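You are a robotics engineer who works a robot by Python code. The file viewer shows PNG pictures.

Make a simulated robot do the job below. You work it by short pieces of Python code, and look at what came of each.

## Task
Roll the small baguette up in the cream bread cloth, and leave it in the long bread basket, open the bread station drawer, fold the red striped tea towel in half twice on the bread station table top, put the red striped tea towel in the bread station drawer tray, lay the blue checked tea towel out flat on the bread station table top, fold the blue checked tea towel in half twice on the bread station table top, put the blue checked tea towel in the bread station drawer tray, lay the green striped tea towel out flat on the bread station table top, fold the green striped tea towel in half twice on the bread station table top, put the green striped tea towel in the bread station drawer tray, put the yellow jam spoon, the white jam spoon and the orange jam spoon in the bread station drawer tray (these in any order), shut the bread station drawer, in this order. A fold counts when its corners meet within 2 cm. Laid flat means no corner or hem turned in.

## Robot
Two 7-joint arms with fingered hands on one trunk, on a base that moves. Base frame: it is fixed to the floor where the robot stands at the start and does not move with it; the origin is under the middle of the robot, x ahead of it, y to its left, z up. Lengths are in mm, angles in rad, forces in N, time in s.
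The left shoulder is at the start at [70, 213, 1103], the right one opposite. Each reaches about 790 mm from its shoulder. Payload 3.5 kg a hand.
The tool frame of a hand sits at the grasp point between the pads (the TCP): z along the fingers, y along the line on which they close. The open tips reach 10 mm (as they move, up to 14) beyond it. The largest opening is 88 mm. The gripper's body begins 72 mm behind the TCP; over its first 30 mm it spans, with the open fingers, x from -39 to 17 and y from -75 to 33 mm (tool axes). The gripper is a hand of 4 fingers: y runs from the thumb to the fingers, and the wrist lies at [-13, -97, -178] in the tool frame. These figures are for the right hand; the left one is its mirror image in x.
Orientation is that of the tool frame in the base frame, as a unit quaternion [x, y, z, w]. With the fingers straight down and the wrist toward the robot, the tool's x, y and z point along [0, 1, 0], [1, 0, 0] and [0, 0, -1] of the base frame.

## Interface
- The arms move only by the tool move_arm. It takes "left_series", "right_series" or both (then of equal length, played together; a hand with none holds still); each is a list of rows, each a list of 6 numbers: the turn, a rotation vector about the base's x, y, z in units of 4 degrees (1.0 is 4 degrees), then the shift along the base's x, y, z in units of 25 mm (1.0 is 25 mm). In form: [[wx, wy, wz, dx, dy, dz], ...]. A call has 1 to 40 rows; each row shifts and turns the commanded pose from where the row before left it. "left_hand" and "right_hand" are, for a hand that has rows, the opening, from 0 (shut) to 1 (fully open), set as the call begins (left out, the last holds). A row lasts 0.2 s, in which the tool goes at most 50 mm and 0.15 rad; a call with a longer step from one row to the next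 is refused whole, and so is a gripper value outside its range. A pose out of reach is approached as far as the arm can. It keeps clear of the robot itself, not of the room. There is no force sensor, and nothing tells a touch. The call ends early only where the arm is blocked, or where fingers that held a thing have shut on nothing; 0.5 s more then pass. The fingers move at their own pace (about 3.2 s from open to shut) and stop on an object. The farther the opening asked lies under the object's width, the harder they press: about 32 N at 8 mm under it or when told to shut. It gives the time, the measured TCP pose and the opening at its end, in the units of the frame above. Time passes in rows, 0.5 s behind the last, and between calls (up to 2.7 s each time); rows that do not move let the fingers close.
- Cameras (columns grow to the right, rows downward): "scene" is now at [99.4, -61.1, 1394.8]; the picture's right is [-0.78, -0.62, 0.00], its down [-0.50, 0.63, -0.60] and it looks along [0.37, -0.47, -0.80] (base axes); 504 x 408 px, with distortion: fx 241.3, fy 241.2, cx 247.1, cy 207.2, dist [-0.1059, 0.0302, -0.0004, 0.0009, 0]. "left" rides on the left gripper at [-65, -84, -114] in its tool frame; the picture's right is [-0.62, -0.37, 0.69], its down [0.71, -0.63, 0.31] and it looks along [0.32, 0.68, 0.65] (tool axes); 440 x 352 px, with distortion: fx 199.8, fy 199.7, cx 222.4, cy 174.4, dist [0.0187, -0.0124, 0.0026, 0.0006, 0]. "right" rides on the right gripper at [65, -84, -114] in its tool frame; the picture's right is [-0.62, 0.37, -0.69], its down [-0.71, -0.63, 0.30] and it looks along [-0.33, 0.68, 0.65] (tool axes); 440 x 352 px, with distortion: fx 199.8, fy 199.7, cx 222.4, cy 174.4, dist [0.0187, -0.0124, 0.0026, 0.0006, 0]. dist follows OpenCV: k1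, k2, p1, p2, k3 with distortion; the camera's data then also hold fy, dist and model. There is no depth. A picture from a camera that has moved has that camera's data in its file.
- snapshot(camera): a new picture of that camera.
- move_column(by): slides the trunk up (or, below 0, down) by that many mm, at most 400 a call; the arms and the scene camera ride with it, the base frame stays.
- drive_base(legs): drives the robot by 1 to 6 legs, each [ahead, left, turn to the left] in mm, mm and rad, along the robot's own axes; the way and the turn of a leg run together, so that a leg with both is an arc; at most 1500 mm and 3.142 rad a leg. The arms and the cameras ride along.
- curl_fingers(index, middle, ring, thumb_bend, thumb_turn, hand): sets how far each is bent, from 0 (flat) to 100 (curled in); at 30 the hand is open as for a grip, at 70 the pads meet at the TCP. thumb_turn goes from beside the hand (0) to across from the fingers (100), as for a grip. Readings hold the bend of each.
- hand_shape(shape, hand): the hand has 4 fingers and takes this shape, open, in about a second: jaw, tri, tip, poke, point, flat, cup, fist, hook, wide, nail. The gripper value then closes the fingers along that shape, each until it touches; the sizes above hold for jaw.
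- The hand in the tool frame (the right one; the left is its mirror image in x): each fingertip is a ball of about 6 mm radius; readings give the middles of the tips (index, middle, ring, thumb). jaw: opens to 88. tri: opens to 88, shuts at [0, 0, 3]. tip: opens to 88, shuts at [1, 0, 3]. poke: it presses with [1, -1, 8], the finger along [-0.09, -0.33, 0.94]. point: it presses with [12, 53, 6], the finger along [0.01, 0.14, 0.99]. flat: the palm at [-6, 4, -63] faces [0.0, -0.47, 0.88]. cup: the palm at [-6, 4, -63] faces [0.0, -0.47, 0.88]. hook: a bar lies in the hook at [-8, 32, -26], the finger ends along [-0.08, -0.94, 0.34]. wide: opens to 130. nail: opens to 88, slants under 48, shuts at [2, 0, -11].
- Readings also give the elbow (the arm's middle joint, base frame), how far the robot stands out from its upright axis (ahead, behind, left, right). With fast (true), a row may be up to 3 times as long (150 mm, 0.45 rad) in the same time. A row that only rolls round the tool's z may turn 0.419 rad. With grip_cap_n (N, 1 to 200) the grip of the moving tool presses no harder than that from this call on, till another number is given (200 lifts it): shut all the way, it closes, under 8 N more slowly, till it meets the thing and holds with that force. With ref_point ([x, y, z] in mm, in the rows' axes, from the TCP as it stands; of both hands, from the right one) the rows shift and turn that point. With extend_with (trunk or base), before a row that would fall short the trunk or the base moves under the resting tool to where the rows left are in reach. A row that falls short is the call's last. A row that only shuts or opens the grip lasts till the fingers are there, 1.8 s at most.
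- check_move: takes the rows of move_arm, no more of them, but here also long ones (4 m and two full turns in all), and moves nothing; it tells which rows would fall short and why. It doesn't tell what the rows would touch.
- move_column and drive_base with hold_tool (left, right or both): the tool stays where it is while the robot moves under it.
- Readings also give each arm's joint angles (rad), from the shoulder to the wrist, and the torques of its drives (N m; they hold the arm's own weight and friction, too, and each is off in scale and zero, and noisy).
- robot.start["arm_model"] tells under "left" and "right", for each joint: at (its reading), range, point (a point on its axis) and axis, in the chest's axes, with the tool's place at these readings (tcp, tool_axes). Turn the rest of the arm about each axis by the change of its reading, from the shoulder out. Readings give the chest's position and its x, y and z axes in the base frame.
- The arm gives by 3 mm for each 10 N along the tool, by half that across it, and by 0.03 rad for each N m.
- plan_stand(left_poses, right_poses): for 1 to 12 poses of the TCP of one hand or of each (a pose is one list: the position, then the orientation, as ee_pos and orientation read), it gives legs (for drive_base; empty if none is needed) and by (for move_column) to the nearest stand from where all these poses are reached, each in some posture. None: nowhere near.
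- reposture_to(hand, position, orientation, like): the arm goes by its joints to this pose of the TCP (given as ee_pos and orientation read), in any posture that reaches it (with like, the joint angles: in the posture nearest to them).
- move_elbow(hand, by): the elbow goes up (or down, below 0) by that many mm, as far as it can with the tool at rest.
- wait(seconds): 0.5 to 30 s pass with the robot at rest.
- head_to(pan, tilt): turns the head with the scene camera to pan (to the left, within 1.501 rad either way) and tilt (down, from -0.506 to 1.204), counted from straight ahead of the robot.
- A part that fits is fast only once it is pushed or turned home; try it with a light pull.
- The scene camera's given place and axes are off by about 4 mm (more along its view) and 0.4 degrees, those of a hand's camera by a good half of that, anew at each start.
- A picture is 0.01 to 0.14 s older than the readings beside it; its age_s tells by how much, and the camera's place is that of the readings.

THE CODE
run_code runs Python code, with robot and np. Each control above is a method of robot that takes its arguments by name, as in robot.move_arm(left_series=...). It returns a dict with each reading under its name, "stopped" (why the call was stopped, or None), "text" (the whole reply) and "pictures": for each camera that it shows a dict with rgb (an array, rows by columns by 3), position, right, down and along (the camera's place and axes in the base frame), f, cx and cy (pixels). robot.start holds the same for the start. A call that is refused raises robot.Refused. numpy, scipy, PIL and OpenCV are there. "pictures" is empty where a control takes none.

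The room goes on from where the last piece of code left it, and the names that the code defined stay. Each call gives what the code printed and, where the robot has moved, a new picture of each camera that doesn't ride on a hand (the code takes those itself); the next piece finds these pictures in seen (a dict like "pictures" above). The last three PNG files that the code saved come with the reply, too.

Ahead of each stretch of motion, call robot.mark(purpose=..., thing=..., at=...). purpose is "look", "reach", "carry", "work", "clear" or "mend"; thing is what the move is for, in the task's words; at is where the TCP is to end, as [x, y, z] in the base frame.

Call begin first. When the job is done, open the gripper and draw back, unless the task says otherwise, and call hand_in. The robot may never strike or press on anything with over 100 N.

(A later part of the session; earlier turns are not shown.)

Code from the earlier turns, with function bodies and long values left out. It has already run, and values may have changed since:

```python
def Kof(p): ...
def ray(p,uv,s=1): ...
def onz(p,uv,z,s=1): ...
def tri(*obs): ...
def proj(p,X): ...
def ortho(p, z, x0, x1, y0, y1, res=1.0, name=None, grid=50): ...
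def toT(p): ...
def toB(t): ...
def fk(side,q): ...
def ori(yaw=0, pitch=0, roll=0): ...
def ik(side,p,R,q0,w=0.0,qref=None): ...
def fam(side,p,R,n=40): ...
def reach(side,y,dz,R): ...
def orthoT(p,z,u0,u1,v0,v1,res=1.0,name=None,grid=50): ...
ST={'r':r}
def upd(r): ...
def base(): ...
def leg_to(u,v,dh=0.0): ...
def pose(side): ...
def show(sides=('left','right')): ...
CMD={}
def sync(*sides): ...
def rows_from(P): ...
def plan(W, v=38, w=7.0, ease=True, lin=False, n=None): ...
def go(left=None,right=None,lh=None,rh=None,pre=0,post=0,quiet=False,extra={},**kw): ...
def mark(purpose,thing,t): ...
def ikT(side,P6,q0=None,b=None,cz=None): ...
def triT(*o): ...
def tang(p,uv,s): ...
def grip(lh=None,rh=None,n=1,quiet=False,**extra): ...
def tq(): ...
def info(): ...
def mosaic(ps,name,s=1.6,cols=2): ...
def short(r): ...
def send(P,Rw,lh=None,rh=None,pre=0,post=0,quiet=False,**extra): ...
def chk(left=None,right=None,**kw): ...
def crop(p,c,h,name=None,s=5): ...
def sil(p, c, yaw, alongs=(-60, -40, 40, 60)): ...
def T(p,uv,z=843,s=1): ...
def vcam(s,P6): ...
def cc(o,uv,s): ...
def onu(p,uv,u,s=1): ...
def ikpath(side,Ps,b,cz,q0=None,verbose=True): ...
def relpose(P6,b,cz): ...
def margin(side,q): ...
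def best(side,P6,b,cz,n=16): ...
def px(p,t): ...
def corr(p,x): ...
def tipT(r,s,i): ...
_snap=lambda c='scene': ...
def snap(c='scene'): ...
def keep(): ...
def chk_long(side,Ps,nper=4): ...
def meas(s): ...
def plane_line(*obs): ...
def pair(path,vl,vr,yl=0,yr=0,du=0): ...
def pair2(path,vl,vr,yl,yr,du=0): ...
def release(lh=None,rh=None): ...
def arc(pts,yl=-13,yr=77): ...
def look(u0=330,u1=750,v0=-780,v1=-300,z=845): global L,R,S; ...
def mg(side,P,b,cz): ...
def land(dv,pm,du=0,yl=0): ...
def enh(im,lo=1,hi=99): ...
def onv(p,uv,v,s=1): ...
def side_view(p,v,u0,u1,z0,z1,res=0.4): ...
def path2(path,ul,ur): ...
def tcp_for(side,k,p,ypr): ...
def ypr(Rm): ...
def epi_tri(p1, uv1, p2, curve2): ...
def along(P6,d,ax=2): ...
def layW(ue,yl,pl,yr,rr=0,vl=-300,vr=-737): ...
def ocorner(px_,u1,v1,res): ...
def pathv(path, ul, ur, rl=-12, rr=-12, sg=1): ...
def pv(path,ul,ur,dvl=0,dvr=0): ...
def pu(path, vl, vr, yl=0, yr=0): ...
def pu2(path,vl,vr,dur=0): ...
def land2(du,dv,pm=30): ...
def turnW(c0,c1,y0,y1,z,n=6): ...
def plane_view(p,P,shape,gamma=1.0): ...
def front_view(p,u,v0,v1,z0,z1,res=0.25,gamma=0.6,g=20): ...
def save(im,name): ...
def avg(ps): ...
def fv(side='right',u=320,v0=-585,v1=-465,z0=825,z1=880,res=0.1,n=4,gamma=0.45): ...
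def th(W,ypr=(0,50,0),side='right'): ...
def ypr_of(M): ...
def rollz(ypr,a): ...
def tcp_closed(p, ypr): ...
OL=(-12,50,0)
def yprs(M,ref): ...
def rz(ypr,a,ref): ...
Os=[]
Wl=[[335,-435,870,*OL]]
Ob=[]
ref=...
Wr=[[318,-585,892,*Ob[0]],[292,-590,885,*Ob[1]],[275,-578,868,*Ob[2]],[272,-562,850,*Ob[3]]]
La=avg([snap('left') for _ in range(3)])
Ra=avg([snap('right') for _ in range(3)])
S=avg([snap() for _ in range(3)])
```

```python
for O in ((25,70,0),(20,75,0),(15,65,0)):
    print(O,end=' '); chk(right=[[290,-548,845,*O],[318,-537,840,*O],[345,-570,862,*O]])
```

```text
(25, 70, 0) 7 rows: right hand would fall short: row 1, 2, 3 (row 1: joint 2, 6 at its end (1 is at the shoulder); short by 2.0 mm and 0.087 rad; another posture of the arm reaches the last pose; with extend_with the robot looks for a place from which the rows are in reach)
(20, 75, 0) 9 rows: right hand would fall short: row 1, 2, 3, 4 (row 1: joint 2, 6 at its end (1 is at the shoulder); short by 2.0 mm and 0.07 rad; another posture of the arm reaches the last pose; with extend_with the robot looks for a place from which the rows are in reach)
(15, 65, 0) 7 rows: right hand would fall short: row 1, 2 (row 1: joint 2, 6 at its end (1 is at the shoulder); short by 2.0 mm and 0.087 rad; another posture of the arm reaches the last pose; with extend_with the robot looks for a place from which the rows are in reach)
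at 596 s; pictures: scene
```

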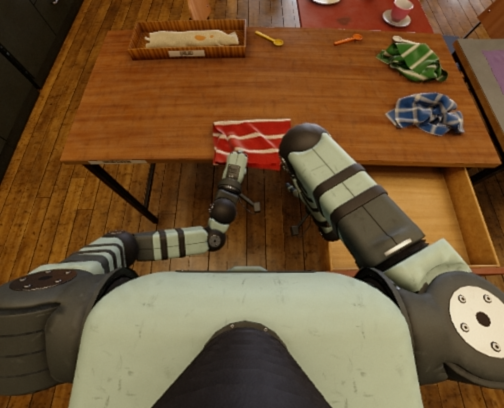

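```python
print(ST['r']['text'][:600])
for OR in ((20,48,0),(18,46,0),(15,48,-5)):
    W=th([(280,-545,822),(313,-536,822),(313,-536,840)],OR)
    print(OR,np.round(W[-1]),end=' '); chk(right=W+[[330,-568,852,*OR]])
```

```text
time_s: 595.8
left_ee_pos: [255.4, -486.5, 869.4]
left_orientation: [0.751, 0.508, 0.236, 0.349]
left_finger_gap: 0.0
left_shape: tip
left_bend: [71.0, 100.0, 100.0, 70.0, 100.0]
left_fingertips: [[-2.1, -1.0, 2.2], [7.0, -1.7, -49.6], [21.0, -3.2, -55.0], [5.9, -6.7, 3.4]]
left_joint angles: [0.466, 0.363, 1.609, 1.628, -1.141, 0.412, -2.709]
left_joint torques: [8.39, -2.04, 2.35, 4.1, -0.61, -0.21, -0.26]
left_elbow: [0.0, -156.1, 968.0]
right_ee_pos: [176.1, -602.1, 852.8]
right_orientation: [0.545, 0.72, 0.364, 0.227]
right_finger_gap: 42.8
right_shape: tip
right_bend: [49.0, 93.0, 95.0, 
(20, 48, 0) [ 329. -531.  862.   20.   48.    0.] 5 rows: every row is in reach
(18, 46, 0) [ 330. -531.  861.   18.   46.    0.] 6 rows: every row is in reach
(15, 48, -5) [ 330. -532.  862.   15.   48.   -5.] 8 rows: every row is in reach
at 596 s; pictures: scene
```

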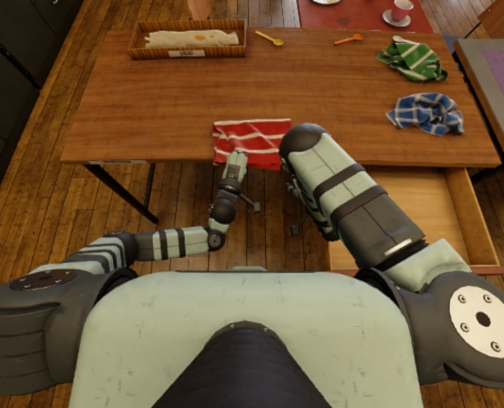

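```python
OR=(20,48,0)
mark('reach','red striped tea towel',[329,-531,867])
W=th([(285,-546,821),(313,-536,821)],OR)
go(right=W,v=18)
go(right=th([(313,-536,845)],OR),v=10)
La=avg([snap('left') for _ in range(3)]); Ra=avg([snap('right') for _ in range(3)])
print(toT(La['position']),toT(Ra['position']))
save(np.vstack([front_view(La,315,-620,-460,815,885,res=0.14,gamma=0.5,g=10),front_view(Ra,315,-620,-460,815,885,res=0.14,gamma=0.5,g=10)]),'f.png')
```

```text
t 597.1 stopped None base [-169.14 -448.41    0.01] chest z 1223.2
  right [ 333.4 -532.3  845. ] ypr [13.5 46.7  5.4] gap 42.8 bend [49.0, 93.0, 95.0, 52.0, 100.0] elbow [ 182. -572. 1188.] q [ 1.55 -0.29 -0.06  1.79  0.11  1.71  0.22]
   err right [ 3.9 -1.6  1.9 -6.5 -1.3  5.4]
t 598.3 stopped None base [-169.14 -448.41    0.01] chest z 1223.2
  right [ 333.1 -532.2  868.6] ypr [13.4 46.6  5.5] gap 42.8 bend [49.0, 93.0, 95.0, 52.0, 100.0] elbow [ 183. -571. 1211.] q [ 1.63 -0.3  -0.04  1.87  0.1   1.71  0.22]
   err right [ 3.6 -1.6  1.5 -6.6 -1.4  5.5]
[ 183.29 -469.15  879.  ] [ 180.21 -513.65  889.4 ]
at 598 s; pictures: scene, f.png
```

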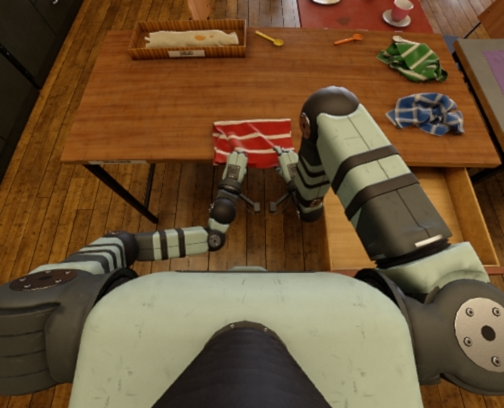

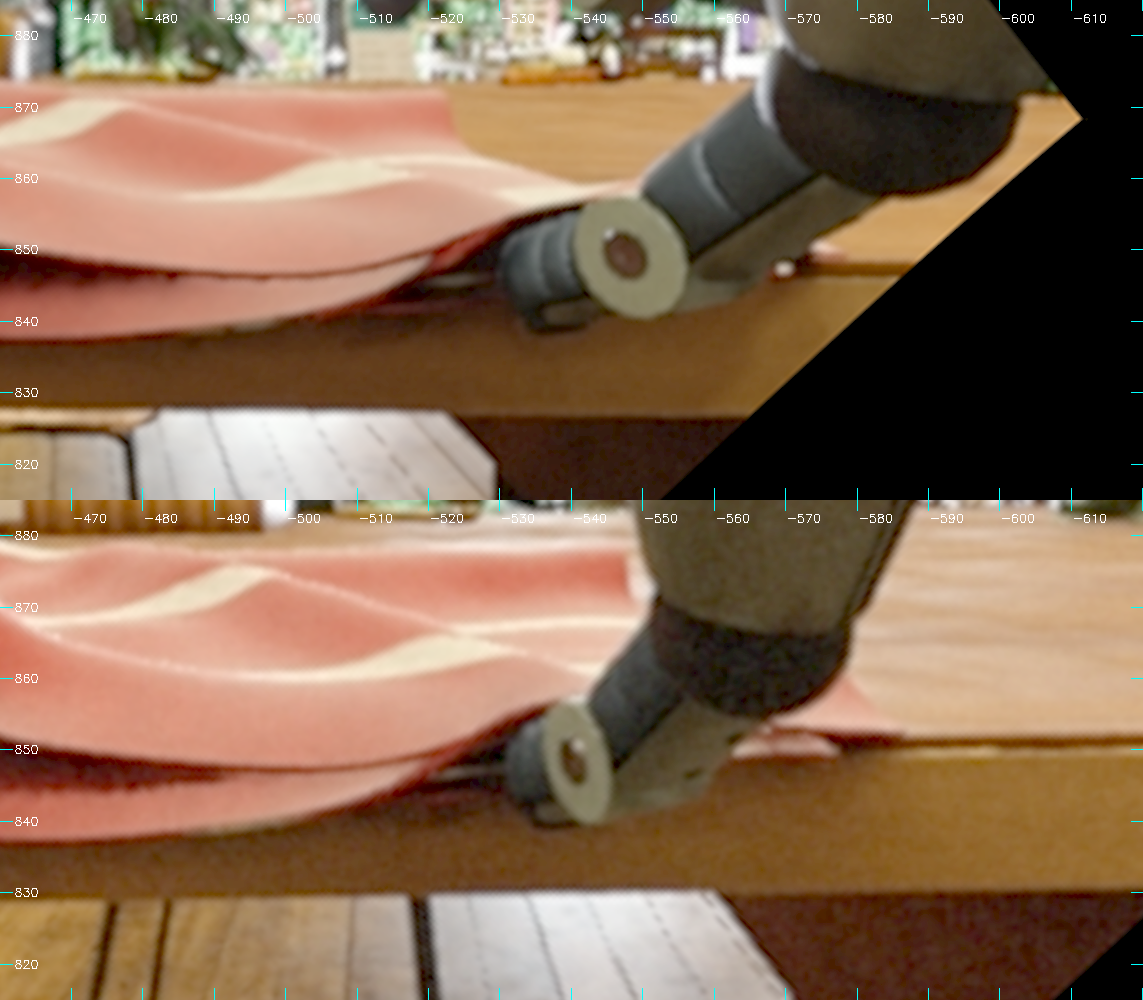

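```python
sync('right'); OR=tuple(CMD['right'][3:])
def tip(side,k):
    m=meas(side); return m[:3]+ori(*m[3:])@np.array(ST['r'][side+'_fingertips'][k])
print(tip('right',3))
P2=tcp_closed((314,-536,846.5),OR)
go(right=[P2],rh=0.0,n=8,post=3,extra=dict(grip_cap_n=9),quiet=True)
grip(rh=0.0,grip_cap_n=9)
print(tip('right',3))
La=avg([snap('left') for _ in range(3)]); Ra=avg([snap('right') for _ in range(3)])
save(np.vstack([front_view(La,315,-620,-460,815,885,res=0.14,gamma=0.5,g=10),front_view(Ra,315,-620,-460,815,885,res=0.14,gamma=0.5,g=10)]),'f.png')
```

```text
[ 315.5  -535.59  846.99]
t 601.8 stopped None base [-169.14 -448.41    0.01] chest z 1223.2
  right [ 316.2 -535.9  852.9] ypr [13.5 46.7  5.4] gap 0.0 bend [70.0, 100.0, 100.0, 70.0, 100.0] elbow [ 183. -573. 1193.] q [ 1.56 -0.29 -0.04  1.87  0.1   1.77  0.21]
   tips [[1.5, 3.3, 3.1], [-8.3, -3.6, -48.3], [-21.4, -4.8, -54.3], [-0.2, -6.7, 3.2]] err [ 0.9  0.2  0.   0.1  0.  -0. ]
[ 313.94 -536.3   845.83]
at 602 s; pictures: scene, f.png
```

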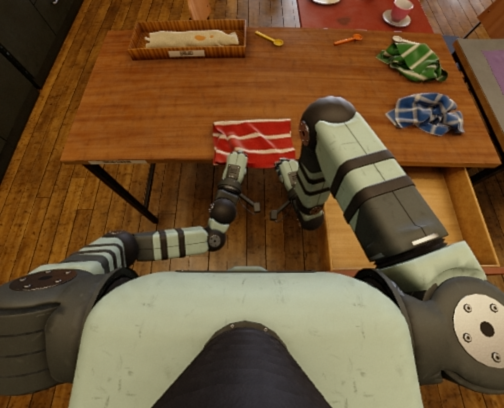

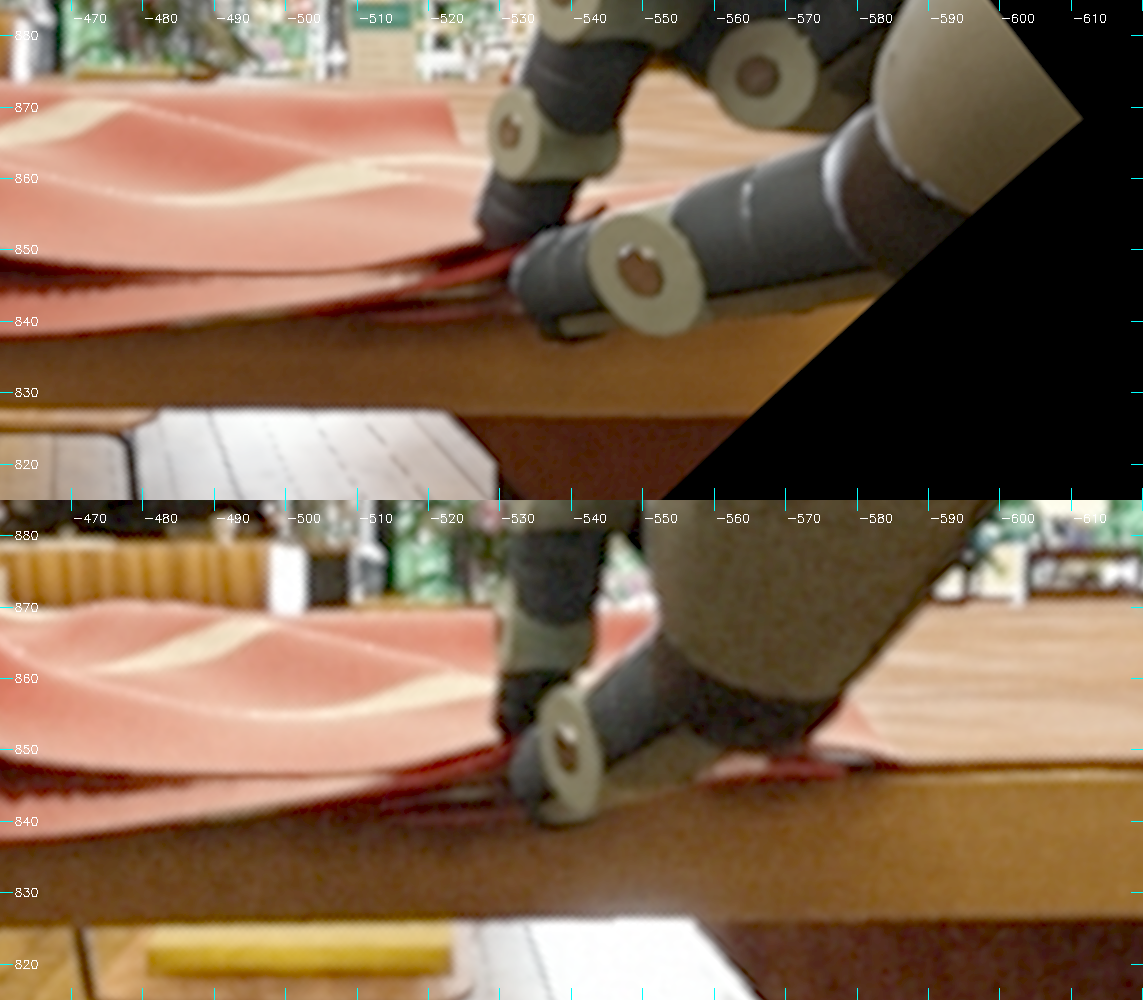

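```python
mark('work','red striped tea towel',[333,-568,862])
c=CMD['right']; l=CMD['left']
Wr=[[c[0]+4,c[1]-17,c[2]+7,*OR],[c[0]+16,c[1]-33,c[2]+10,*OR]]
Wl=[[l[0],l[1]+4,l[2],*OL],[l[0],l[1]+7,l[2],*OL]]
if chk(left=Wl,right=Wr,v=7):
    go(left=Wl,right=Wr,v=7)
La=avg([snap('left') for _ in range(3)]); Ra=avg([snap('right') for _ in range(3)])
print(toT(La['position']),toT(Ra['position']))
save(np.vstack([front_view(La,325,-620,-320,815,895,res=0.25,gamma=0.5,g=20),front_view(Ra,325,-620,-320,815,895,res=0.25,gamma=0.5,g=20)]),'f.png')
S=avg([snap() for _ in range(3)]); orthoT(S,848,260,540,-640,-280,0.4,'o1.png',20);
```

```text
7 rows: every row is in reach
t 603.5 stopped None base [-169.14 -448.41    0.01] chest z 1223.2
  left [ 335.4 -428.5  869.6] ypr [-11.9  49.8  -0. ] gap 0.0 bend [71.0, 100.0, 100.0, 70.0, 100.0] elbow [  26. -148.  970.] q [ 0.47  0.39  1.61  1.64 -1.14  0.41 -2.7 ]
  right [ 330.9 -569.1  863.2] ypr [13.5 46.7  5.4] gap 0.0 bend [70.0, 100.0, 100.0, 70.0, 100.0] elbow [ 183. -571. 1198.] q [ 1.58 -0.31 -0.17  1.88  0.09  1.76  0.33]
   err left [ 0.4 -0.5 -0.4  0.1 -0.2 -0. ]
   err right [-0.4 -0.1  0.3  0.1  0.  -0. ]
[ 183.31 -462.25  879.4 ] [ 177.88 -550.29  884.2 ]
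at 604 s; pictures: scene, f.png, o1.png
```

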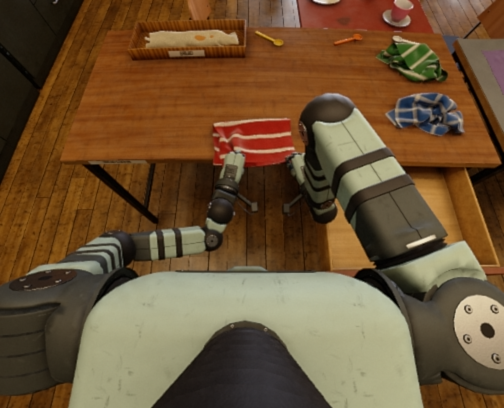

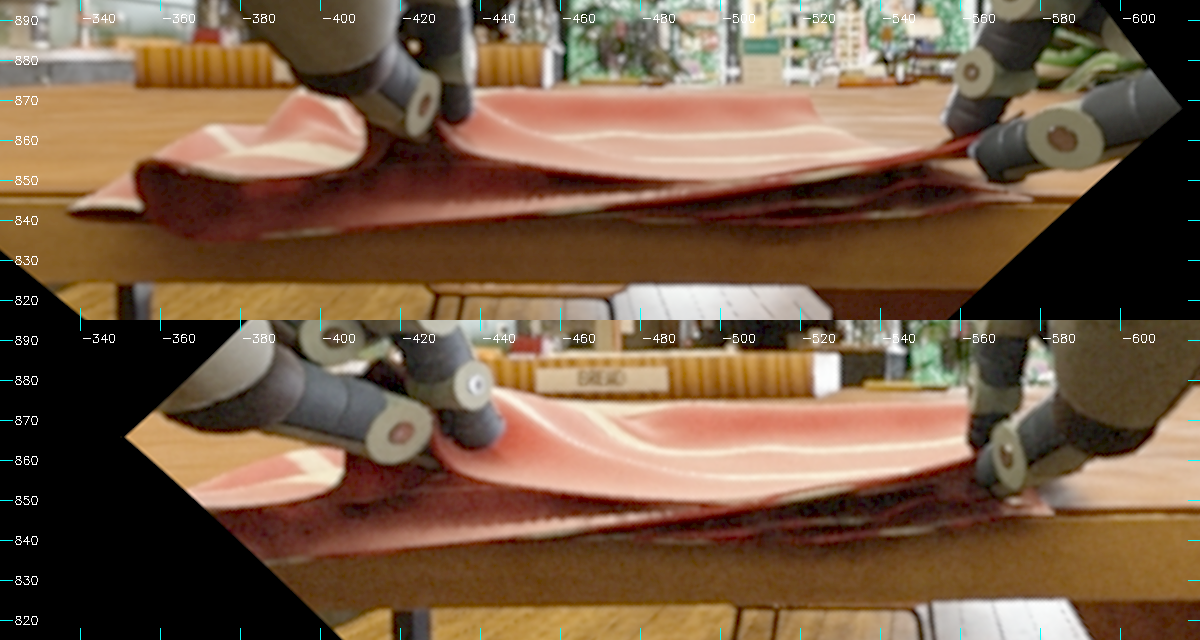

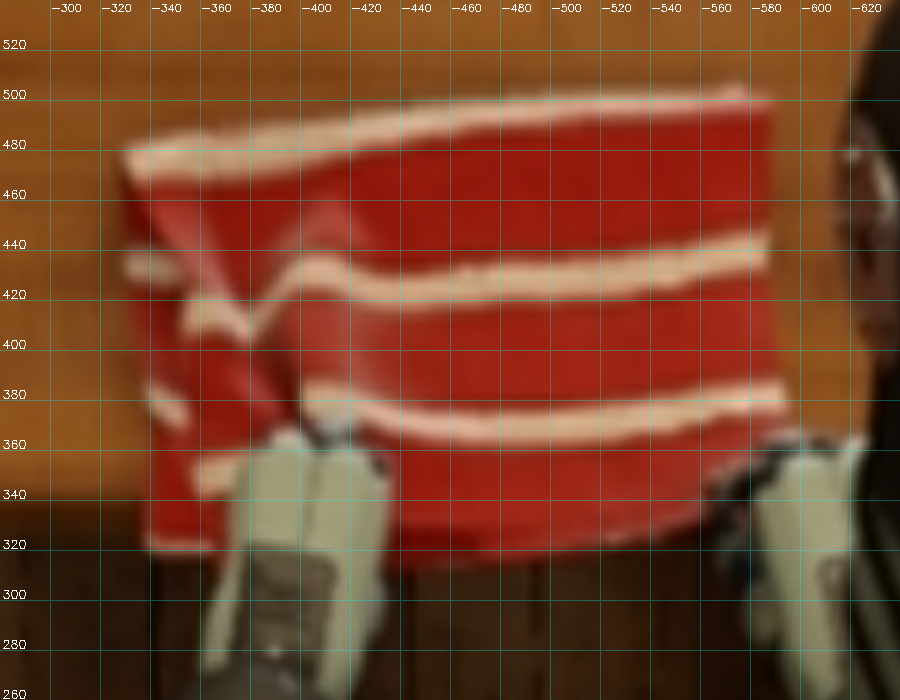

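```python
mark('clear','red striped tea towel',[300,-585,858])
release(rh=0.5)
c=CMD['right']; l=CMD['left']
go(right=[[c[0]-32,c[1]-12,c[2]-3,*OR]],v=12,quiet=True)
release(lh=0.3)
go(left=[[l[0]-22,l[1]+2,l[2]-1,*OL],[l[0]-45,l[1]+25,l[2]+4,*OL]],v=12)
La=avg([snap('left') for _ in range(3)]); Ra=avg([snap('right') for _ in range(3)])
print(toT(La['position']),toT(Ra['position']))
save(np.vstack([front_view(La,325,-620,-320,815,895,res=0.25,gamma=0.5,g=20),front_view(Ra,330,-620,-500,830,875,res=0.1,gamma=0.5,g=10)]),'f.png')
S=avg([snap() for _ in range(3)]); orthoT(S,848,260,540,-640,-280,0.4,'o1.png',20);
```

```text
gaps 0.0 43.7
gaps 29.0 43.7
t 609.1 stopped None base [-169.14 -448.41    0.01] chest z 1222.4
  left [ 290.4 -402.5  873.7] ypr [-11.9  49.8  -0. ] gap 29.0 bend [57.0, 93.0, 95.0, 57.0, 100.0] elbow [   1. -119.  969.] q [ 0.39  0.49  1.56  1.82 -1.25  0.36 -2.8 ]
   err left [ 0.4  0.5 -0.3  0.1 -0.2 -0. ]
[ 138.4  -436.49  883.4 ] [ 146.94 -562.6   880.7 ]
at 609 s; pictures: scene, f.png, o1.png
```

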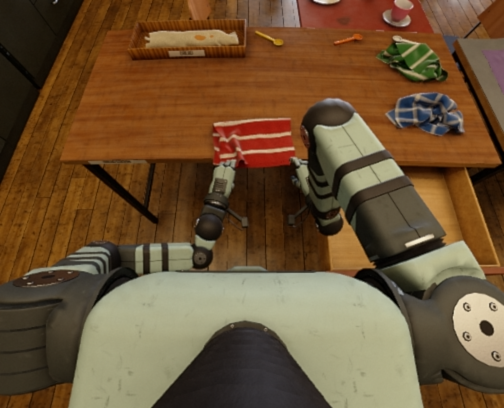

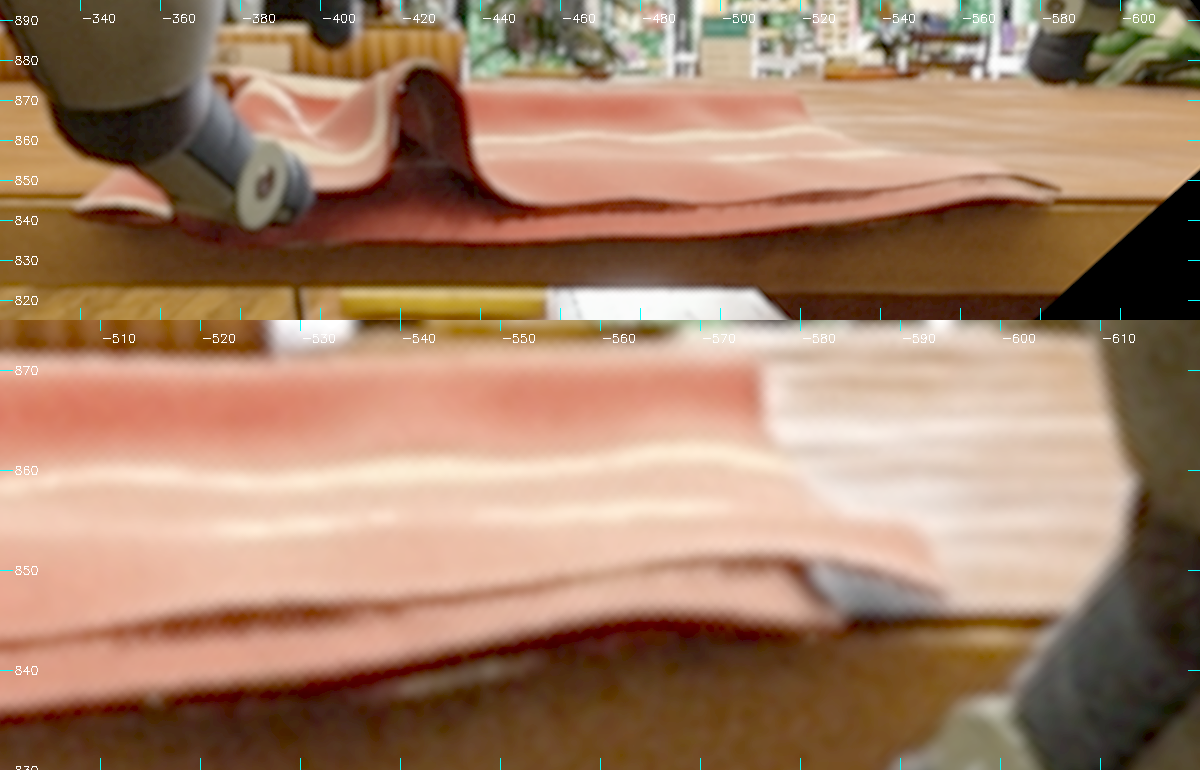

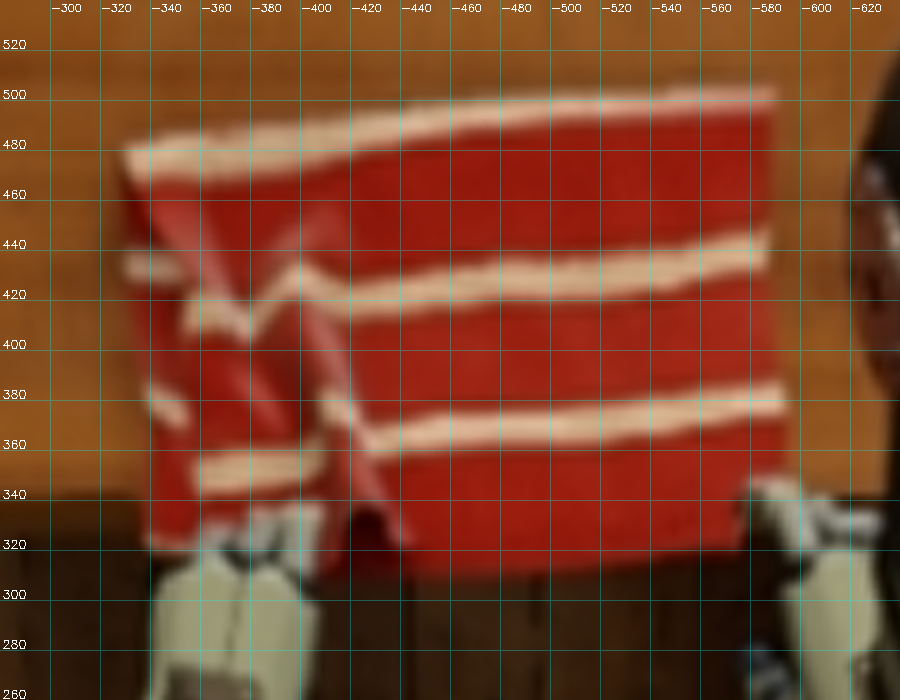

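```python
mark('reach','red striped tea towel',[335,-388,872])
go(left=[[296,-420,866,*OL]],lh=0.45,v=15,post=1,quiet=True) if False else None
W=th([(285,-385,848)],OL,'left')
P=list(np.array([285,-385,847.5])-ori(*OL)@np.array([0,-25.5,2.5]))+list(OL)
go(left=[P],lh=0.45,v=10,post=2)
La=avg([snap('left') for _ in range(3)])
print(toT(La['position']),tip('left',3))
save(front_view(La,312,-460,-320,820,890,res=0.12,gamma=0.5,g=10),'f.png')
S=avg([snap() for _ in range(3)]); orthoT(S,848,260,540,-640,-280,0.4,'o1.png',20);
```

```text
t 610.2 stopped None base [-169.14 -448.41    0.01] chest z 1222.4
  left [ 300.1 -387.7  867.8] ypr [-11.9  49.8  -0. ] gap 39.1 bend [52.0, 93.0, 95.0, 54.0, 100.0] elbow [   5. -108.  976.] q [ 0.41  0.53  1.56  1.8  -1.22  0.36 -2.74]
   err left [ 1.   0.3 -0.8  0.1 -0.2 -0. ]
[ 147.99 -421.62  877.4 ] [ 285.75 -384.28  847.03]
at 610 s; pictures: scene, f.png, o1.png
```

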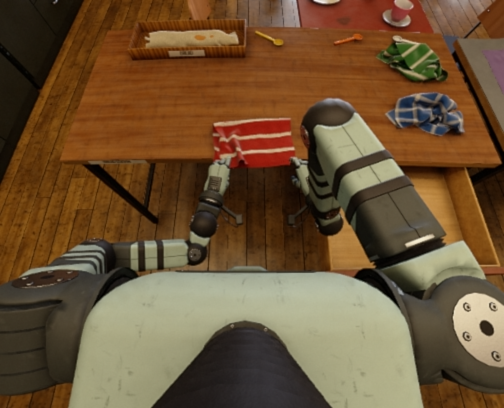

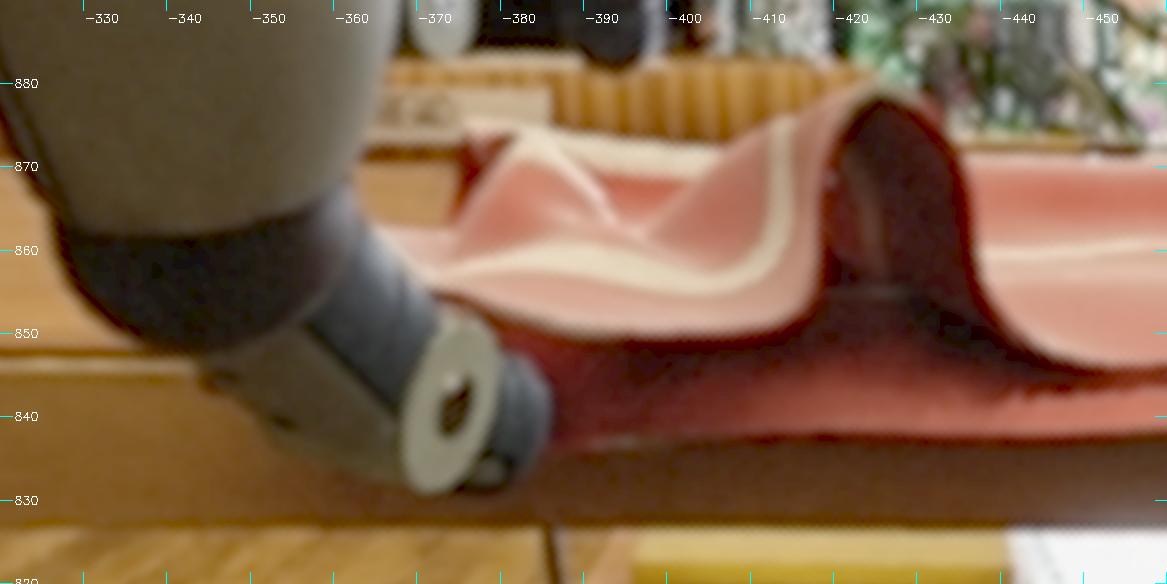

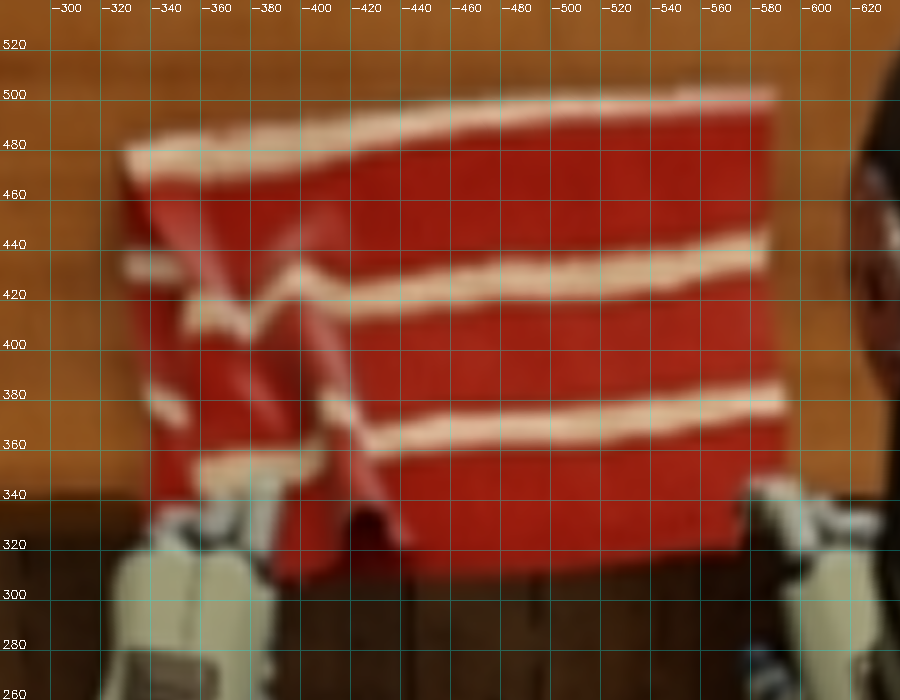

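```python
go(left=th([(298,-384,843.5),(311,-384,844),(323,-385,851)],OL,'left'),v=10,quiet=True)
P2=tcp_closed((326,-385,855),OL)
go(left=[P2],lh=0.0,n=8,post=3,extra=dict(grip_cap_n=9),quiet=True)
grip(lh=0.0,grip_cap_n=9)
La=avg([snap('left') for _ in range(3)])
a=front_view(La,320,-480,-300,820,895,res=0.15,gamma=0.5,g=10)
mark('work','red striped tea towel',[334,-343,866])
l=CMD['left']
go(left=[[l[0]+3,l[1]+22,l[2]+6,*OL],[l[0]+8,l[1]+42,l[2]+6,*OL]],v=9)
La=avg([snap('left') for _ in range(3)]); Ra=avg([snap('right') for _ in range(3)])
print(toT(La['position']),toT(Ra['position']))
save(np.vstack([a,front_view(La,320,-480,-300,820,895,res=0.15,gamma=0.5,g=10),front_view(Ra,330,-620,-500,830,875,res=0.1,gamma=0.5,g=10)]),'f.png')
S=avg([snap() for _ in range(3)]); orthoT(S,848,260,540,-640,-280,0.4,'o1.png',20);
```

```text
t 616.8 stopped None base [-169.14 -448.41    0.01] chest z 1223.3
  left [ 327.7 -385.4  860.5] ypr [-11.9  49.8  -0. ] gap 0.0 bend [67.0, 100.0, 100.0, 70.0, 100.0] elbow [  15. -111.  980.] q [ 0.45  0.52  1.6   1.7  -1.13  0.37 -2.63]
   tips [[-2.8, 3.9, 4.0], [6.8, -1.7, -48.7], [21.6, -4.0, -55.3], [-1.6, -6.1, 4.7]] err [ 0.9 -0.3 -1.   0.1 -0.2 -0. ]
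t 618.5 stopped None base [-169.14 -448.41    0.01] chest z 1222.9
  left [ 335.7 -343.3  866.3] ypr [-11.9  49.8  -0. ] gap 0.0 bend [67.0, 100.0, 100.0, 70.0, 100.0] elbow [ 11. -77. 997.] q [ 0.46  0.65  1.62  1.76 -1.08  0.35 -2.55]
   err left [ 0.9 -0.2 -1.2  0.1 -0.2 -0. ]
[ 183.54 -377.03  876.4 ] [ 147.   -562.39  880.8 ]
at 619 s; pictures: scene, f.png, o1.png
```

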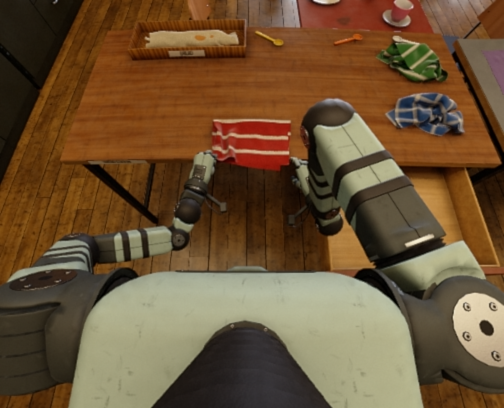

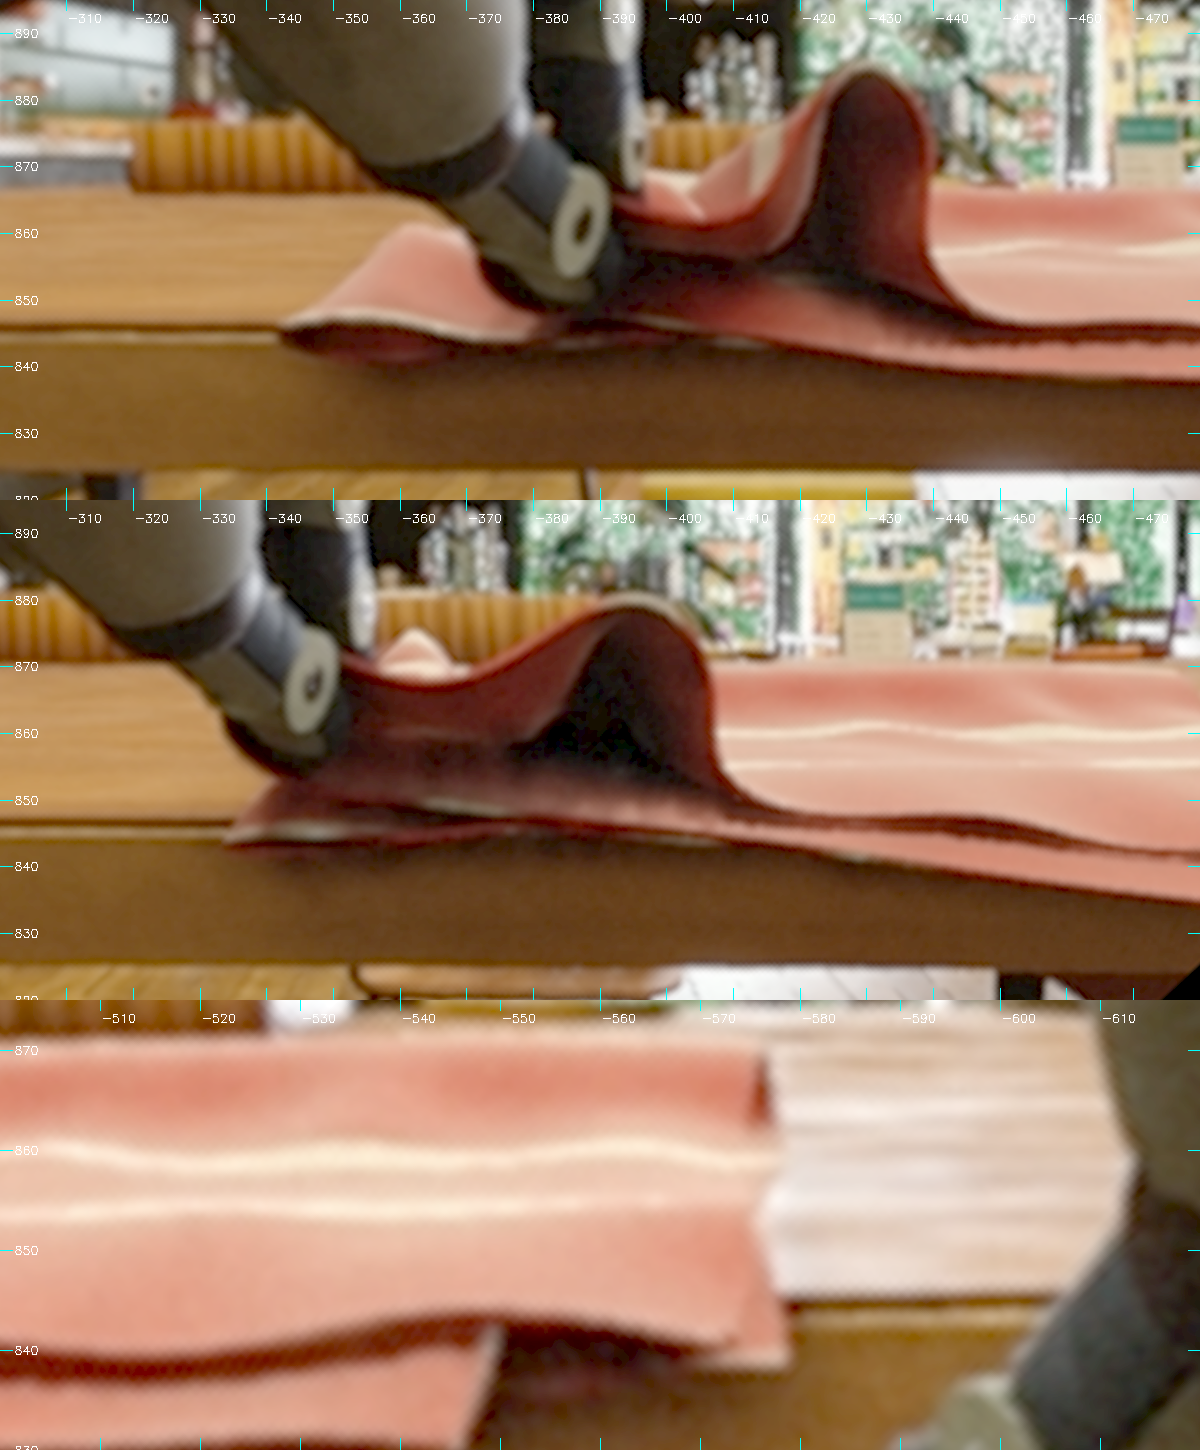

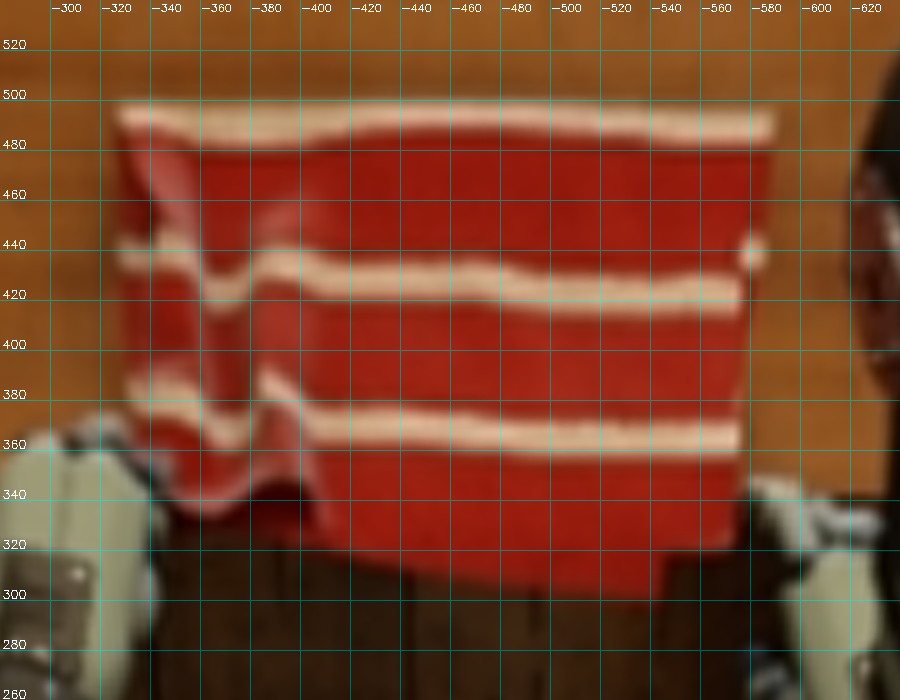

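```python
mark('mend','red striped tea towel',[328,-529,867])
W=th([(280,-560,824),(292,-536,819),(311,-533,819)],OR)
if chk(right=W):
    go(right=W,v=18,quiet=True)
    a=fv(u=315,v0=-600,v1=-480,z0=815,z1=865)
    go(right=th([(311.5,-533,845)],OR),v=10)
print(tip('right',3))
save(np.vstack([a,fv(u=315,v0=-600,v1=-480,z0=825,z1=875)]),'f.png')
```

```text
3 rows: every row is in reach
t 621.1 stopped None base [-169.14 -448.41    0.01] chest z 1222.9
  right [ 329.7 -529.1  867.9] ypr [13.5 46.6  5.3] gap 43.7 bend [50.0, 93.0, 95.0, 50.0, 100.0] elbow [ 183. -571. 1210.] q [ 1.63 -0.3  -0.03  1.88  0.09  1.72  0.2 ]
   err right [ 0.6  0.1 -0.2  0.1 -0.  -0.2]
[ 312.15 -532.98  844.84]
at 621 s; pictures: scene, f.png
```

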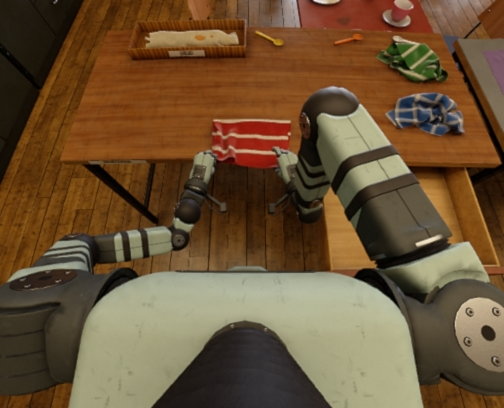

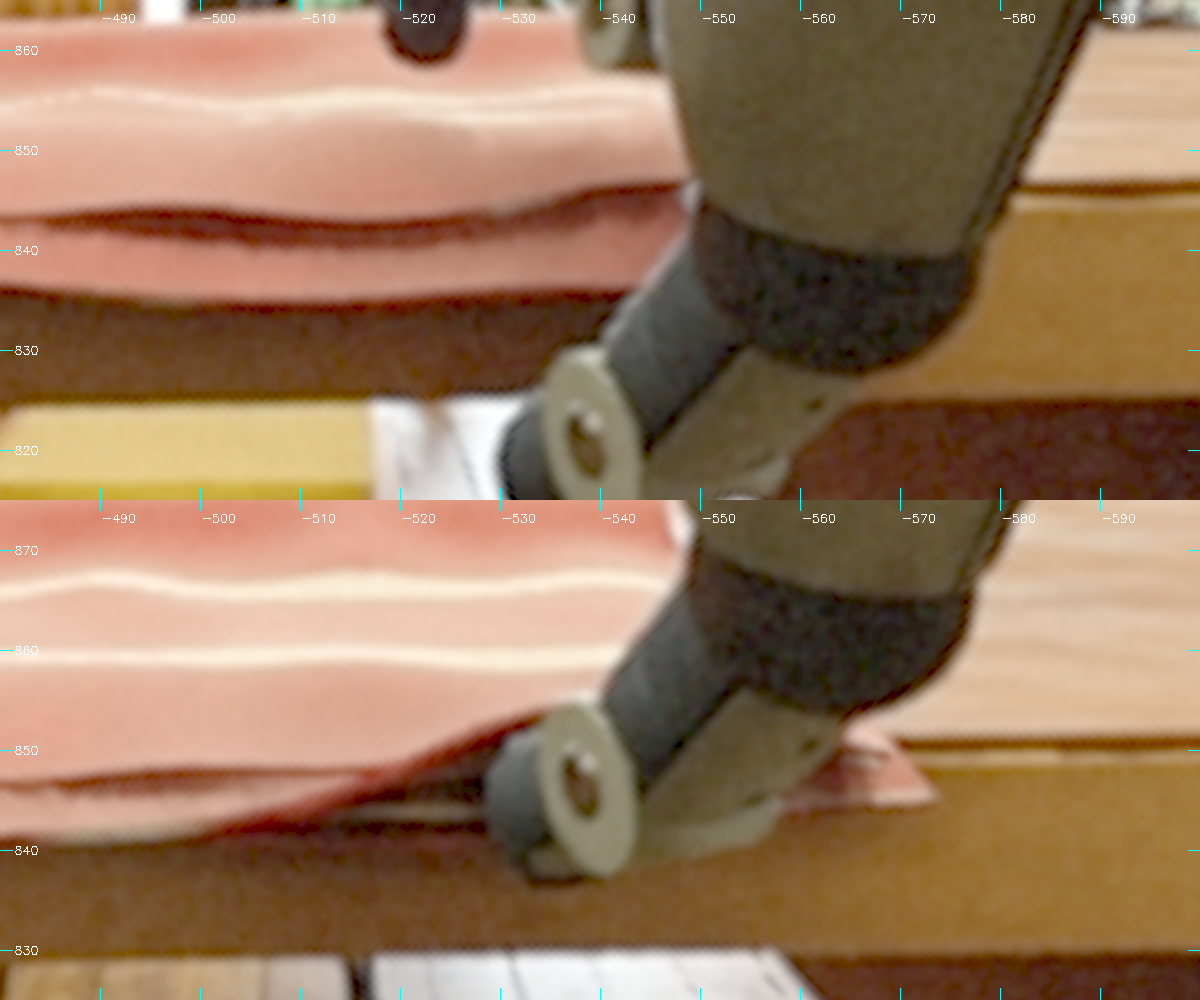

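```python
P2=tcp_closed((311.5,-533,846),OR)
go(right=[P2],rh=0.0,n=8,post=3,extra=dict(grip_cap_n=9),quiet=True)
grip(rh=0.0,grip_cap_n=9)
mark('work','red striped tea towel',[328,-562,862])
c=CMD['right'].copy(); l=CMD['left'].copy()
Wr=[[c[0]+4,c[1]-14,c[2]+7,*OR],[c[0]+12,c[1]-26,c[2]+10,*OR]]
Wl=[[l[0],l[1]-2,l[2],*OL],[l[0],l[1]-6,l[2],*OL]]
go(left=Wl,right=Wr,v=6)
print(ST['r']['left_fingertips'],ST['r']['right_fingertips'])
La=avg([snap('left') for _ in range(3)]); Ra=avg([snap('right') for _ in range(3)])
print(toT(La['position']),toT(Ra['position']))
save(np.vstack([front_view(La,325,-620,-320,815,895,res=0.25,gamma=0.5,g=20),front_view(Ra,325,-620,-320,815,895,res=0.25,gamma=0.5,g=20)]),'f.png')
S=avg([snap() for _ in range(3)]); orthoT(S,848,260,540,-640,-280,0.4,'o1.png',20);
```

```text
t 624.6 stopped None base [-169.14 -448.41    0.01] chest z 1222.9
  right [ 313.5 -532.6  852.8] ypr [13.5 46.7  5.3] gap 0.0 bend [69.0, 100.0, 100.0, 70.0, 100.0] elbow [ 182. -573. 1192.] q [ 1.56 -0.29 -0.04  1.87  0.1   1.78  0.19]
   tips [[1.2, 3.8, 4.5], [-7.1, -1.7, -48.8], [-20.9, -5.1, -53.8], [0.7, -7.5, 2.9]] err [ 0.7  0.4  0.4  0.2  0.1 -0.2]
t 626.4 stopped None base [-169.14 -448.41    0.01] chest z 1222.9
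  left [ 334.9 -350.7  866.4] ypr [-11.7  49.9  -0.5] gap 0.0 bend [67.0, 100.0, 100.0, 70.0, 100.0] elbow [ 12. -82. 995.] q [ 0.46  0.62  1.61  1.75 -1.08  0.35 -2.56]
  right [ 325.1 -557.2  863. ] ypr [13.4 46.7  5.5] gap 0.0 bend [69.0, 100.0, 100.0, 70.0, 100.0] elbow [ 183. -571. 1200.] q [ 1.59 -0.3  -0.13  1.89  0.09  1.77  0.29]
   err left [ 0.  -1.5 -1.1  0.3 -0.1 -0.5]
   err right [0.3 1.9 0.6 0.1 0.1 0.1]
[[-2.8, 3.9, 4.0], [6.8, -1.7, -48.7], [21.6, -4.0, -55.3], [-1.6, -6.1, 4.7]] [[1.2, 3.8, 4.5], [-6.7, -1.7, -50.5], [-20.2, -3.4, -55.3], [0.7, -7.5, 2.9]]
[ 182.68 -384.29  876.4 ] [ 172.53 -538.84  883.8 ]
at 631 s; pictures: scene, f.png, o1.png
```

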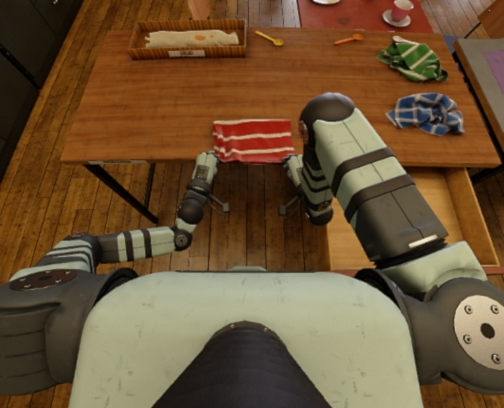

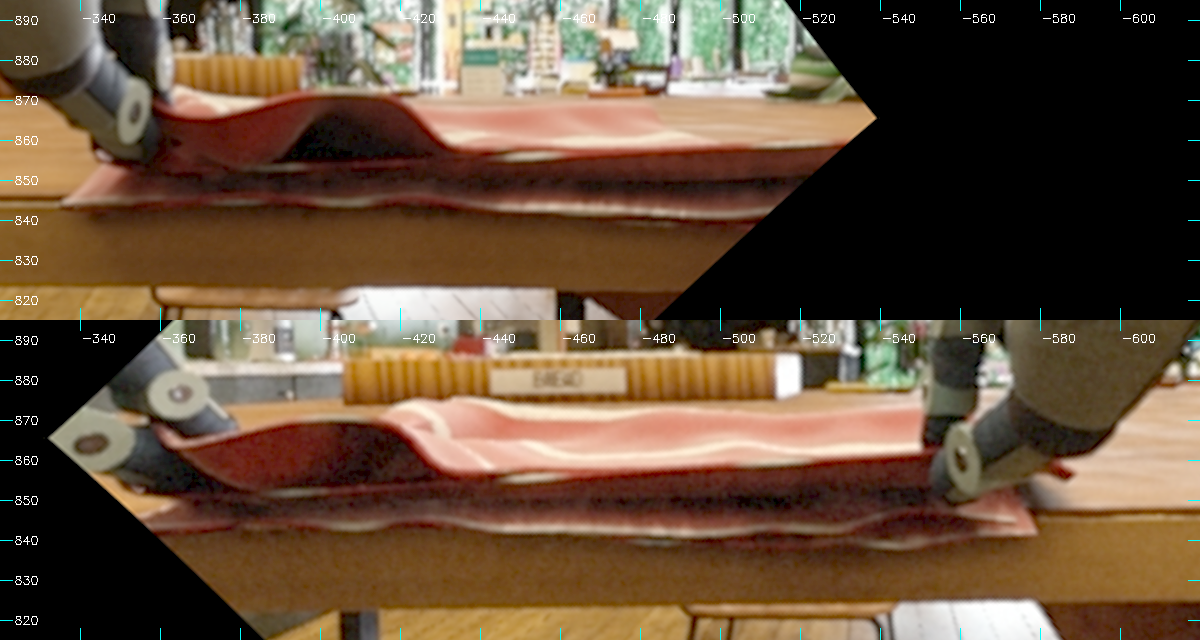

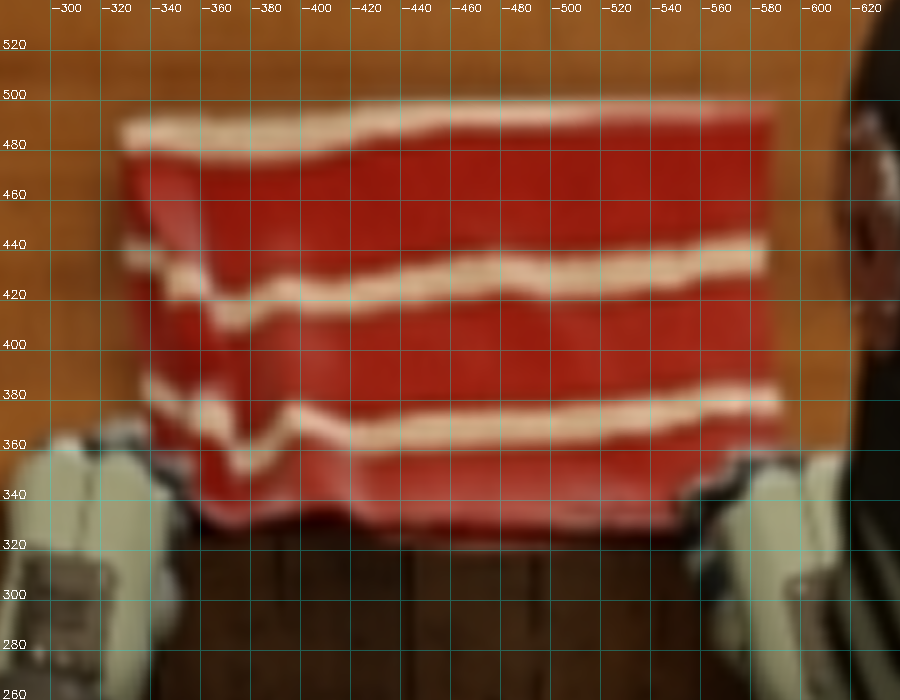

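```python
tl=tip('left',3); print(tl)
tl=CMD['left'][:3]+ori(*OL)@np.array([0,-5.5,3.5])
ref=OL; Wl=[]; Wr=[]; c=CMD['right'].copy()
for k,a in enumerate((-25,-50,-75)):
    ref=rz(OL,a,ref); print(np.round(ref),ori(*ref)[:,1].round(2))
    Wl.append(tcp_closed(tl+np.array([-1,0,-1])*(k+1)/3,ref)); Wr.append([c[0]+2*(k+1),c[1]-2.0*(k+1)+1.5,c[2],*OR])
print(np.round(Wl,1))
if chk(left=Wl,right=Wr,w=8):
    go(left=Wl,right=Wr,w=8)
print(ST['r']['left_fingertips'],ST['r']['right_fingertips'])
La=avg([snap('left') for _ in range(3)]); Ra=avg([snap('right') for _ in range(3)])
print(toT(La['position']),toT(Ra['position']))
save(front_view(Ra,325,-620,-320,815,895,res=0.25,gamma=0.5,g=20),'f.png')
orthoT(La,850,280,520,-520,-280,0.3,'o2.png',20)
S=avg([snap() for _ in range(3)]); orthoT(S,848,260,540,-640,-280,0.4,'o1.png',20);
```

```text
[ 334.2  -352.23  858.71]
[ 24.  44. -27.] [0.66 0.29 0.69]
[ 50.  30. -42.] [0.56 0.66 0.49]
[ 68.  11. -49.] [0.36 0.91 0.2 ]
[[ 334.7 -346.8  866.7   24.    44.   -26.7]
 [ 333.8 -344.8  865.3   49.7   29.5  -42.4]
 [ 332.4 -343.4  863.3   68.2   11.4  -49. ]]
12 rows: every row is in reach
t 637.6 stopped None base [-169.14 -448.41    0.01] chest z 1222.4
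  left [ 332.6 -344.   861.6] ypr [ 68.   11.  -48.9] gap 0.0 bend [67.0, 100.0, 100.0, 70.0, 100.0] elbow [ -62. -277.  932.] q [ 0.07 -0.08  2.34  1.66 -1.36  0.45 -2.41]
  right [ 330.7 -563.3  862.5] ypr [13.5 46.7  5.4] gap 0.0 bend [69.0, 100.0, 100.0, 70.0, 100.0] elbow [ 183. -571. 1199.] q [ 1.59 -0.31 -0.15  1.87  0.09  1.75  0.31]
   err left [ 0.2 -0.6 -1.7 -0.2 -0.4  0.1]
   err right [-0.1  0.3  0.1  0.1  0.  -0. ]
[[-2.8, 3.9, 4.0], [6.8, -1.7, -48.7], [21.6, -4.0, -55.3], [-1.6, -6.1, 4.7]] [[1.2, 3.8, 4.5], [-6.7, -1.7, -50.5], [-20.2, -3.4, -55.3], [0.7, -7.5, 2.9]]
[ 252.37 -426.42  967.6 ] [ 178.07 -544.98  883.2 ]
at 643 s; pictures: scene, f.png, o2.png, o1.png
```

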